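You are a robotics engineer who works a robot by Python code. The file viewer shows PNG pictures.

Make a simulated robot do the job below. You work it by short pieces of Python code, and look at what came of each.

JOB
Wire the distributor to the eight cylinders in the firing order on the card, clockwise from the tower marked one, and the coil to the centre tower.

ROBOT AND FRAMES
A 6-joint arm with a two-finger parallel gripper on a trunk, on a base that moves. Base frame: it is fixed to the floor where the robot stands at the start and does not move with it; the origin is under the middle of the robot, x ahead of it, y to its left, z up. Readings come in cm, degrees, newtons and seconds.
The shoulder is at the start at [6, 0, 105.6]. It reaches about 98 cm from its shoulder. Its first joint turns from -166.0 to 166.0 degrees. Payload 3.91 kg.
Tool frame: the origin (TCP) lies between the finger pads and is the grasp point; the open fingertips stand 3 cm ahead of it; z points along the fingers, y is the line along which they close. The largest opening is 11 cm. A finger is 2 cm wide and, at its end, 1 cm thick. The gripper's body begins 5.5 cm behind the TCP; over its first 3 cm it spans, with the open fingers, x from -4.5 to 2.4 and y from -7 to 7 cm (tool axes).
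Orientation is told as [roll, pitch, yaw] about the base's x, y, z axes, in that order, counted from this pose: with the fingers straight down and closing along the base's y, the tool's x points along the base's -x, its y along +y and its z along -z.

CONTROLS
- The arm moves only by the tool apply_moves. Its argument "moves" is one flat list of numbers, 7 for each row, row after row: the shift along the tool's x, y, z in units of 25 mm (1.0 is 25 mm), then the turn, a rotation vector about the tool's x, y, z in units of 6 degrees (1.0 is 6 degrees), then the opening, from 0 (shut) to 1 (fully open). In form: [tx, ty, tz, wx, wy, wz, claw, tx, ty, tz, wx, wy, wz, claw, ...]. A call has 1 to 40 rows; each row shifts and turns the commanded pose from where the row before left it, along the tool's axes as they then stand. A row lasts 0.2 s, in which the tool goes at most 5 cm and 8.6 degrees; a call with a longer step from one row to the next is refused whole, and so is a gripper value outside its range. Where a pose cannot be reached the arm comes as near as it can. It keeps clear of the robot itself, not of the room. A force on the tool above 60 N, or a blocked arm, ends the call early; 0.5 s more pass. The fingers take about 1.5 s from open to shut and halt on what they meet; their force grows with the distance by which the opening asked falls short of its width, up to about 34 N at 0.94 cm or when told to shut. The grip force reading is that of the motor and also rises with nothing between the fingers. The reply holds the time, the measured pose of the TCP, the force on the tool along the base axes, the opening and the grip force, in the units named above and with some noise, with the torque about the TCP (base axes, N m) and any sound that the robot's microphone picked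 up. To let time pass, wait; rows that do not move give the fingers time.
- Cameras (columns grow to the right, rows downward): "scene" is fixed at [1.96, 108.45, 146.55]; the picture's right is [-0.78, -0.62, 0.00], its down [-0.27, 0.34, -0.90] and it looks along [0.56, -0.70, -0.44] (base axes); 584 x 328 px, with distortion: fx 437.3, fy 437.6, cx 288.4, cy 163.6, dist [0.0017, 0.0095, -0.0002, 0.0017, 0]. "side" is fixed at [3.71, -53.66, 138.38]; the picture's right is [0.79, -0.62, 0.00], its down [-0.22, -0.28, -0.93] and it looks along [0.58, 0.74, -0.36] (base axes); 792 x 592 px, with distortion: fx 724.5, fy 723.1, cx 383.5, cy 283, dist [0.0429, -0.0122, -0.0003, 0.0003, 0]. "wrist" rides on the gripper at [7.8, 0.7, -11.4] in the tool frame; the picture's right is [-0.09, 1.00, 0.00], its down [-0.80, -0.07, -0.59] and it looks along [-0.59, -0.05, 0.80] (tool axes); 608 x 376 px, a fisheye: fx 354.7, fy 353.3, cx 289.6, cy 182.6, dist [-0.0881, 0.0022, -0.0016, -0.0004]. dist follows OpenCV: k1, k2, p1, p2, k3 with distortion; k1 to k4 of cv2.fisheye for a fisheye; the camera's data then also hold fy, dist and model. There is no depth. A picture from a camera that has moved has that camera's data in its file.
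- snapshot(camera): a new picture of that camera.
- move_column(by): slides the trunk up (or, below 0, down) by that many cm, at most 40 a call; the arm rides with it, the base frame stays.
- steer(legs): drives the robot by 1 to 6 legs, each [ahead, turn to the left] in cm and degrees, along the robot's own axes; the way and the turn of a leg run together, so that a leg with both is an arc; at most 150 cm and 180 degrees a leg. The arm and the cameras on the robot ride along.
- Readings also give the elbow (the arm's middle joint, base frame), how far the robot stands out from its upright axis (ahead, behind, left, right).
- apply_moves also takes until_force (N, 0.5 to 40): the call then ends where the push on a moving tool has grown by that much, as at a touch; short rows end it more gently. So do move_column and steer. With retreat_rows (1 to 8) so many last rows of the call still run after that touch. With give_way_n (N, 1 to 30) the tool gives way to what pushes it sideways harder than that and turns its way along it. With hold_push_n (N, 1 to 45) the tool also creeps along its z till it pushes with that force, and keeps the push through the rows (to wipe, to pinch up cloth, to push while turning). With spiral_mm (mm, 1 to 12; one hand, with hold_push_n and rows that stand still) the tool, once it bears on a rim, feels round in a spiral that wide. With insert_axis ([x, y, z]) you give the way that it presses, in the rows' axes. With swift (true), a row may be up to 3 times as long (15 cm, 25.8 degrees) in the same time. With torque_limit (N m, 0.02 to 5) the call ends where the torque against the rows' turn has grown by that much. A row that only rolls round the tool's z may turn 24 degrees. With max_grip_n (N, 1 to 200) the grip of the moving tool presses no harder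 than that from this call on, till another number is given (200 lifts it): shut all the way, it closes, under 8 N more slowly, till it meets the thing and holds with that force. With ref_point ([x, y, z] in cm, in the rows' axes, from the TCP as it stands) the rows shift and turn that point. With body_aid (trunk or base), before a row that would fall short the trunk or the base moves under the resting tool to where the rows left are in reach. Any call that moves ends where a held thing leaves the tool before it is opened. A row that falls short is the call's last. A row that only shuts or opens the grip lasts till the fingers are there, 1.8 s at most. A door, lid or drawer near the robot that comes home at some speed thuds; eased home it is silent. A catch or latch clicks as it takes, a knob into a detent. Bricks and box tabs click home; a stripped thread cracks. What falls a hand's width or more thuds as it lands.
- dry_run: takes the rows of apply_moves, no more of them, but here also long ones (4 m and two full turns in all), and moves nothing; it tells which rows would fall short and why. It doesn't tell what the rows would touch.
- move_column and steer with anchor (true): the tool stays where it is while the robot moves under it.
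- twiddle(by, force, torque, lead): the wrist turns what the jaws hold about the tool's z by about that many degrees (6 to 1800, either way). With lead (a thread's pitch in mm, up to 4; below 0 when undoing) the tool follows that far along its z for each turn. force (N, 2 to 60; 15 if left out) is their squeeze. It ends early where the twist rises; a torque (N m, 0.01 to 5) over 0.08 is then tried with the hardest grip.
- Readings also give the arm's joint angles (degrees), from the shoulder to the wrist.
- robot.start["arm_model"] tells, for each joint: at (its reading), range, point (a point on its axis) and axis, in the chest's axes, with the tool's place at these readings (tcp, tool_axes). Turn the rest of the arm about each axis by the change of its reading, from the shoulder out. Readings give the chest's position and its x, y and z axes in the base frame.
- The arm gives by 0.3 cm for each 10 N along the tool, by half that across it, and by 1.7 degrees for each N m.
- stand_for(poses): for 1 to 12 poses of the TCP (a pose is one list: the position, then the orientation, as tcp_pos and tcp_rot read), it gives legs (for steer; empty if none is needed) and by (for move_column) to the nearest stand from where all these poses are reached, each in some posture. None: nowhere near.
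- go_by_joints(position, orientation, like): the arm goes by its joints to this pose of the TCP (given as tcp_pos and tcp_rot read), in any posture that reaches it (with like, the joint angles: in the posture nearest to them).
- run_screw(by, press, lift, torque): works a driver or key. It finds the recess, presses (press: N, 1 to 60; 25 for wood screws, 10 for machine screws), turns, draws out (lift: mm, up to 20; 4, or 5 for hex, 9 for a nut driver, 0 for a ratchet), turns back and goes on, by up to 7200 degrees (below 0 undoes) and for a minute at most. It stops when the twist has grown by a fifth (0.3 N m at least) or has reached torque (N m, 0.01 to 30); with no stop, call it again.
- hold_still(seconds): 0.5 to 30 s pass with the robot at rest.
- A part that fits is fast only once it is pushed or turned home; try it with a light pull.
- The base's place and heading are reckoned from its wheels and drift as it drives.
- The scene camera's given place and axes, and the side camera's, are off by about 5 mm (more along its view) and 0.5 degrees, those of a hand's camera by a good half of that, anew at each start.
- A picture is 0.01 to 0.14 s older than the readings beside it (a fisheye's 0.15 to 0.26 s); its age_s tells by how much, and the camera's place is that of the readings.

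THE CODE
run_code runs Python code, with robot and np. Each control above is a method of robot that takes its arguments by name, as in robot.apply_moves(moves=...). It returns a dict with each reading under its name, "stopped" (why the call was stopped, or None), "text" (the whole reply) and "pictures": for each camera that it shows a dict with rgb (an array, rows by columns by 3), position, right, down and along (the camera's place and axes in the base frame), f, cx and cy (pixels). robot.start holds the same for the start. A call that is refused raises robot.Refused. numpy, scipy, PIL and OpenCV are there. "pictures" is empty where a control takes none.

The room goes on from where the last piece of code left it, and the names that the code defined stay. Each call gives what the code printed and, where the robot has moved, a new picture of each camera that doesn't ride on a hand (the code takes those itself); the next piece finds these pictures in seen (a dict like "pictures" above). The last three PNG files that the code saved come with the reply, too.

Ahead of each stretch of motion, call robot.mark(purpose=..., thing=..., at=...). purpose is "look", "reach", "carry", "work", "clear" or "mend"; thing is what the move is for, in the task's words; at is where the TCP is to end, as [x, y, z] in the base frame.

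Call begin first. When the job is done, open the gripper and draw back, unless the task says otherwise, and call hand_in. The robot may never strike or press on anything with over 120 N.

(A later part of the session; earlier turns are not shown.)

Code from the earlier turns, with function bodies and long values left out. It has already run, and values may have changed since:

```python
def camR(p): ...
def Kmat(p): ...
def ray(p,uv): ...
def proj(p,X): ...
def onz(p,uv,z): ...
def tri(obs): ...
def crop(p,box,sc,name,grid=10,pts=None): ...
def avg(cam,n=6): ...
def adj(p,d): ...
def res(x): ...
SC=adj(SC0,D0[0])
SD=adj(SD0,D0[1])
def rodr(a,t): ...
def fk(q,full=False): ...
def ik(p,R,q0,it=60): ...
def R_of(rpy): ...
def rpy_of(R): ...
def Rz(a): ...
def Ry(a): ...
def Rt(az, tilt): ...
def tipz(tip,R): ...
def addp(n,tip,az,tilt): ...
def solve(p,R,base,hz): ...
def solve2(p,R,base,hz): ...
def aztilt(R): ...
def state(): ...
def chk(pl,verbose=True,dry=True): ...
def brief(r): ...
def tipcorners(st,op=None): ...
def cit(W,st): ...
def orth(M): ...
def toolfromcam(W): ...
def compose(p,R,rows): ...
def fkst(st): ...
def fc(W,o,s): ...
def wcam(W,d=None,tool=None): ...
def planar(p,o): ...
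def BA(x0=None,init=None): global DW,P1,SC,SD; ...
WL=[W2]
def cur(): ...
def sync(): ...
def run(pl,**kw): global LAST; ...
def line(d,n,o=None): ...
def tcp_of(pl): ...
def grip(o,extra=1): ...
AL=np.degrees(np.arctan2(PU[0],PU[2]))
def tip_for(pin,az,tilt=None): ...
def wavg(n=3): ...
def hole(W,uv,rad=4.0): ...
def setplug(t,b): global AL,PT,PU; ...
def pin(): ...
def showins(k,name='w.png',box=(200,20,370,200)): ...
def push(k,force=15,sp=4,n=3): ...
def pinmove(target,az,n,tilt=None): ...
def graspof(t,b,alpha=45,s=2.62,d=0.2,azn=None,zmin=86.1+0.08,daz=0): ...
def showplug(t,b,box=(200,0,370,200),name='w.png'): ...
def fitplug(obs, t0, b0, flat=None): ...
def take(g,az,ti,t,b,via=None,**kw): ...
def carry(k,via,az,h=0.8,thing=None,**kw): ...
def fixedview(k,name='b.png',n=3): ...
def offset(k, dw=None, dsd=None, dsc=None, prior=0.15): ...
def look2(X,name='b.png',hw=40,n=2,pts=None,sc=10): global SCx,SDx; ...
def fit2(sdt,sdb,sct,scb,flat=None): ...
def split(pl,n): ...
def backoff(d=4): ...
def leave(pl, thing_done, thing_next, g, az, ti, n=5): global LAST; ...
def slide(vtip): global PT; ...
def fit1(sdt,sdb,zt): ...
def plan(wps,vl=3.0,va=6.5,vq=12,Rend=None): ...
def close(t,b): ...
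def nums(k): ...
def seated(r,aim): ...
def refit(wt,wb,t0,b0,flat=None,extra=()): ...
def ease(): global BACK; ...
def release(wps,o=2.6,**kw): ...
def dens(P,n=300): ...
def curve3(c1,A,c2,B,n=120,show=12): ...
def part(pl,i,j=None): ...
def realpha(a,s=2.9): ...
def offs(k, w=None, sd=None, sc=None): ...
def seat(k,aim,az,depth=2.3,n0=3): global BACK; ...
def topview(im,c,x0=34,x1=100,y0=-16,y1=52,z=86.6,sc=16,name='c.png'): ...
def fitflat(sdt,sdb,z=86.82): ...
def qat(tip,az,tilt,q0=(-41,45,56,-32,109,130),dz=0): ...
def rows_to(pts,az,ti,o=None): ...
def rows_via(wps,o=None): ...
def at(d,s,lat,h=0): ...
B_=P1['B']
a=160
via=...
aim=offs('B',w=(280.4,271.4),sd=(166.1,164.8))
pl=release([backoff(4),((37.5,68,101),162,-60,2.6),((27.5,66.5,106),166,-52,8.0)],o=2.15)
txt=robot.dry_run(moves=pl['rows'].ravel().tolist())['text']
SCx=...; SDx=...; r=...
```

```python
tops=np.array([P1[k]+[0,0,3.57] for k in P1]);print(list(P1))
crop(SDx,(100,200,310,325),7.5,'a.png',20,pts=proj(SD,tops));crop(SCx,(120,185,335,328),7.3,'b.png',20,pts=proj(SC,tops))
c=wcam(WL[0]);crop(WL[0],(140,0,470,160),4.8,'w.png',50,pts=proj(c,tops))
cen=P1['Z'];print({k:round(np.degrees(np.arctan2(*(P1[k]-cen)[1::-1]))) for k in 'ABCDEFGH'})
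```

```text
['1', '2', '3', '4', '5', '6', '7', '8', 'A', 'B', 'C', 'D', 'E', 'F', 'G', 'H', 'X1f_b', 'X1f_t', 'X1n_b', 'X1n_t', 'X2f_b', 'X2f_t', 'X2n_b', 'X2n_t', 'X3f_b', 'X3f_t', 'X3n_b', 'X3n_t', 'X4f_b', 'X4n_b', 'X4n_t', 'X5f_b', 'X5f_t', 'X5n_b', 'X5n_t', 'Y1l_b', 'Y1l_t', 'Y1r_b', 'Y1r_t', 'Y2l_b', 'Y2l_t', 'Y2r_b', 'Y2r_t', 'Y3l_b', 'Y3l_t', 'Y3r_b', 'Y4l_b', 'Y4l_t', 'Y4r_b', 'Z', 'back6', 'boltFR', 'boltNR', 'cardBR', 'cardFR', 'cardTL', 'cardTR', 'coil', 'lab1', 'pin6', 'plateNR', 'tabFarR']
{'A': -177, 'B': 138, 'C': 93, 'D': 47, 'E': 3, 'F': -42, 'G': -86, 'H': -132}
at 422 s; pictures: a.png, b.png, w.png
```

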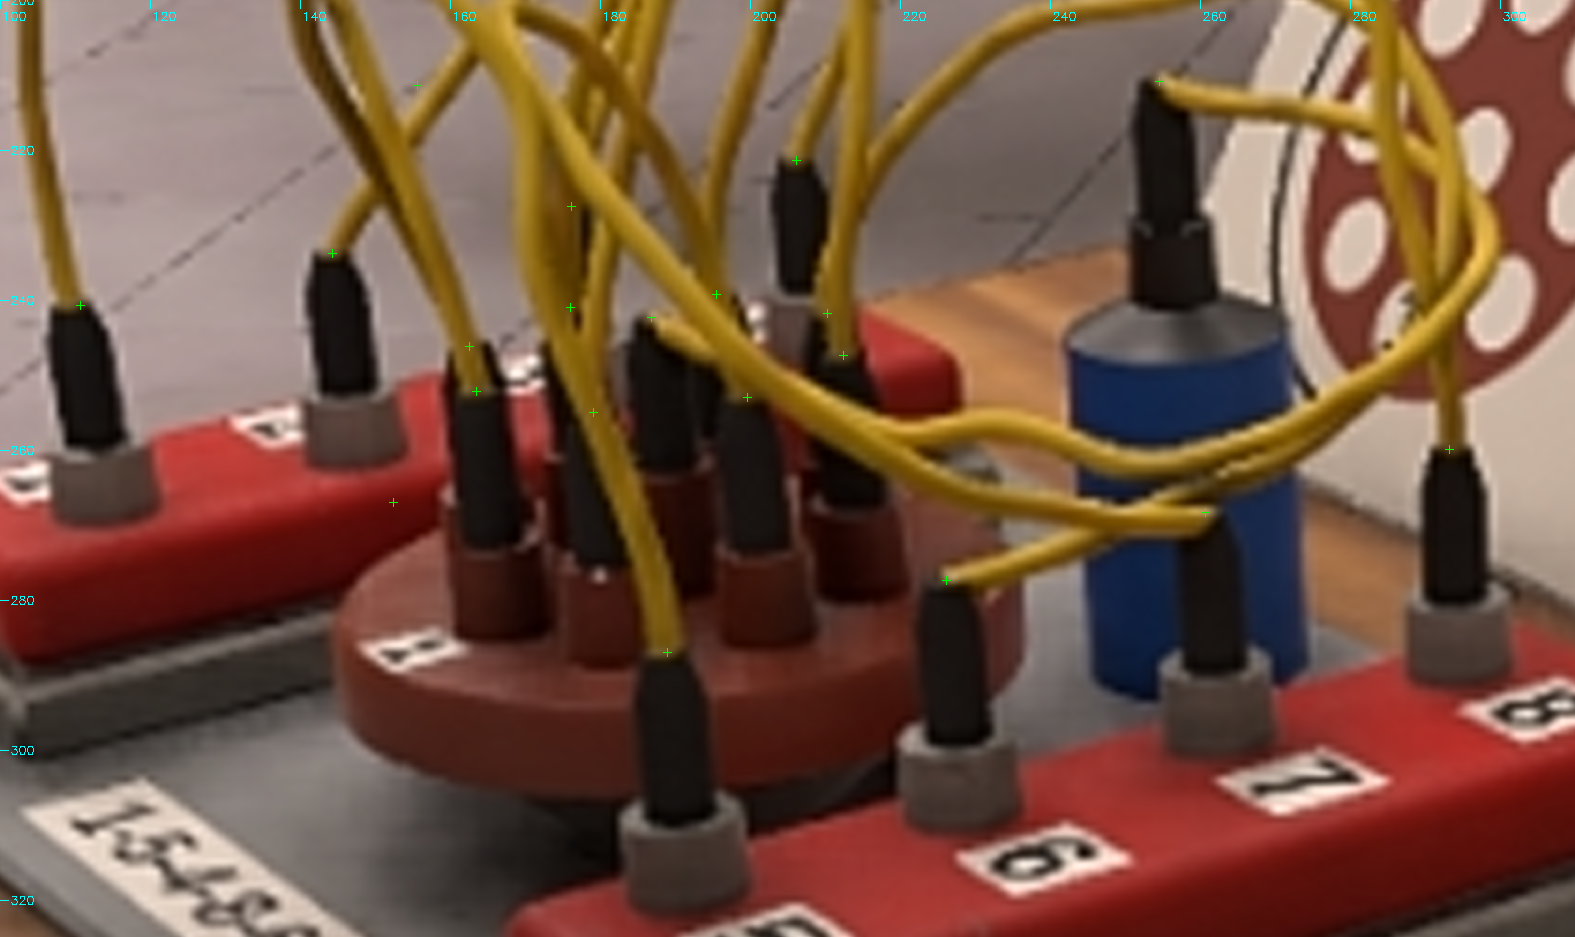

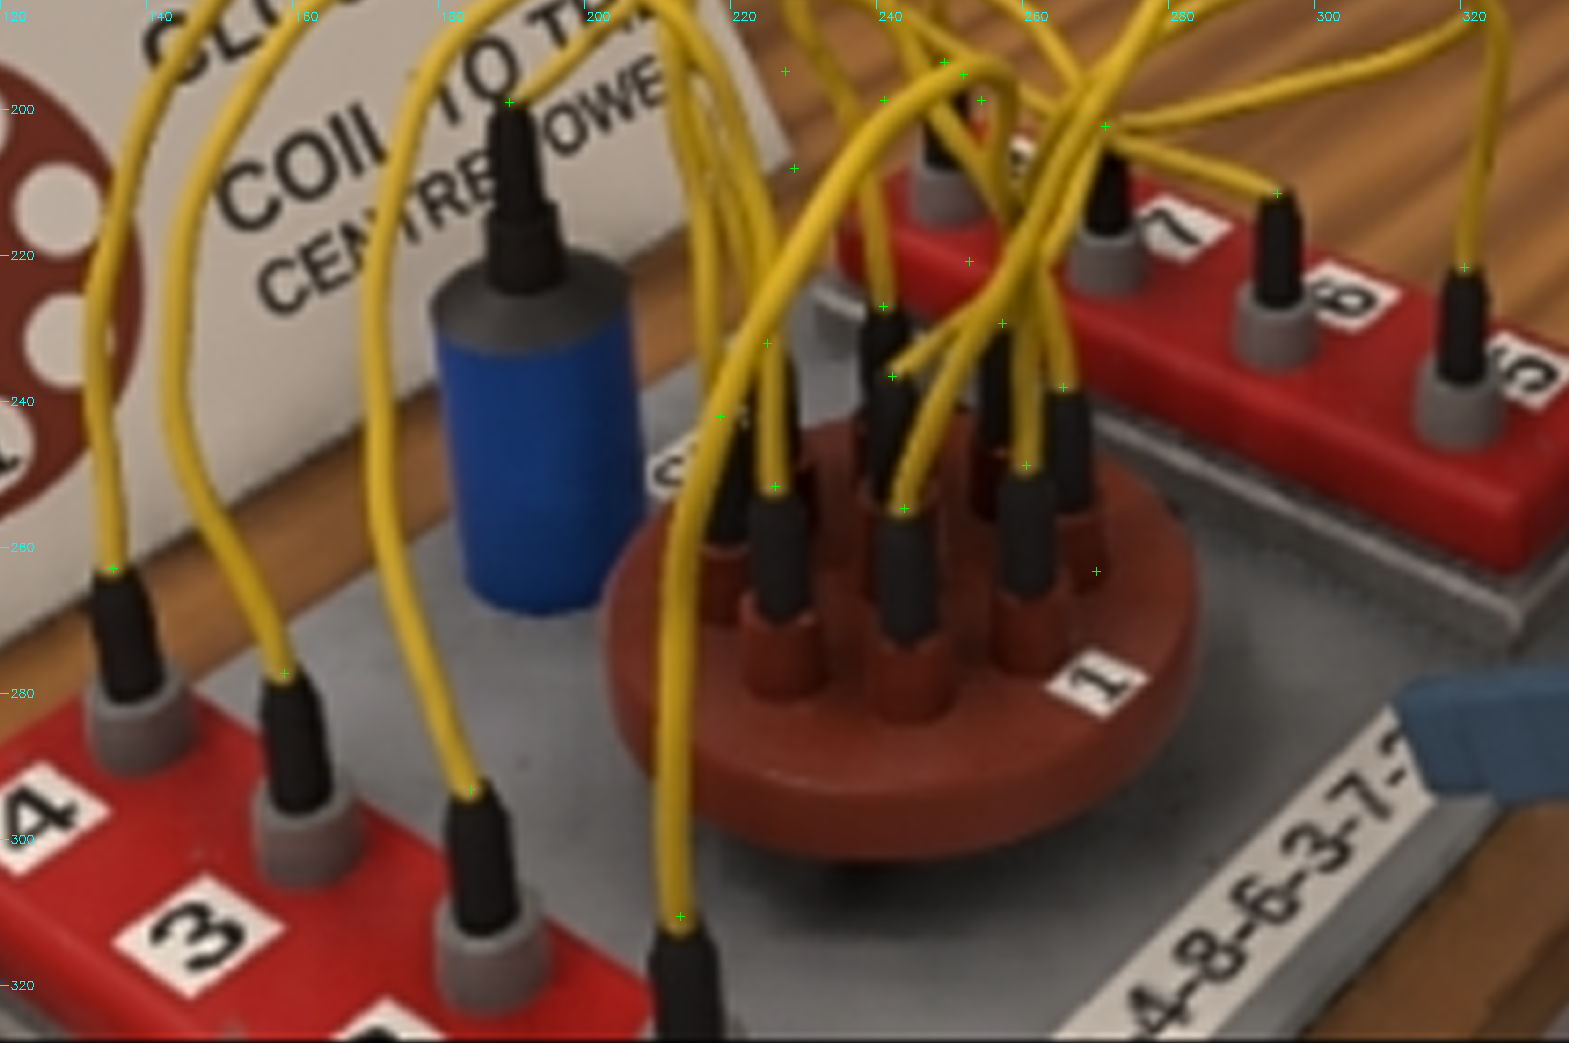

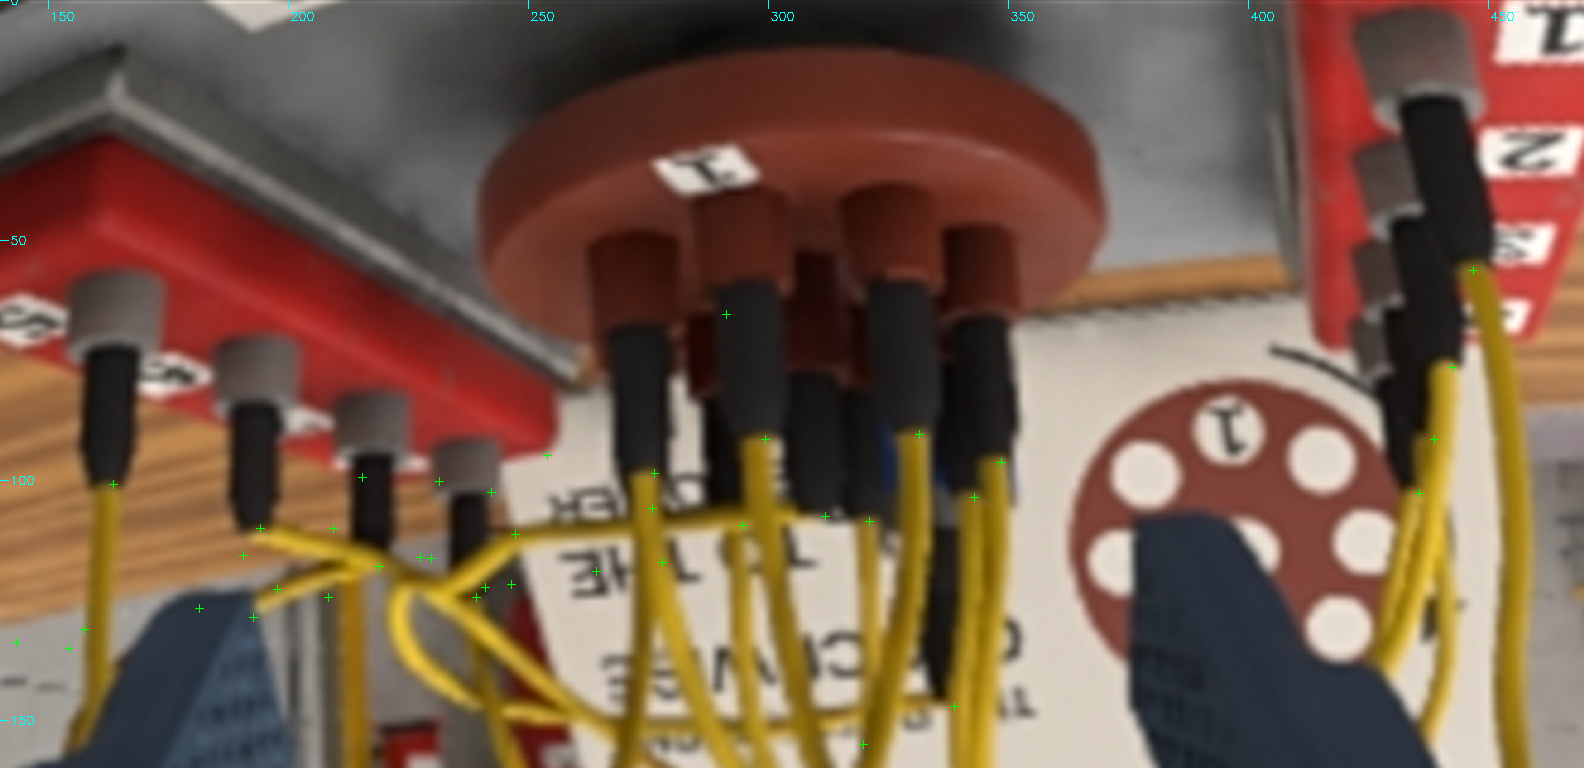

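Request:
hand_in()

```text
Handed in.
```

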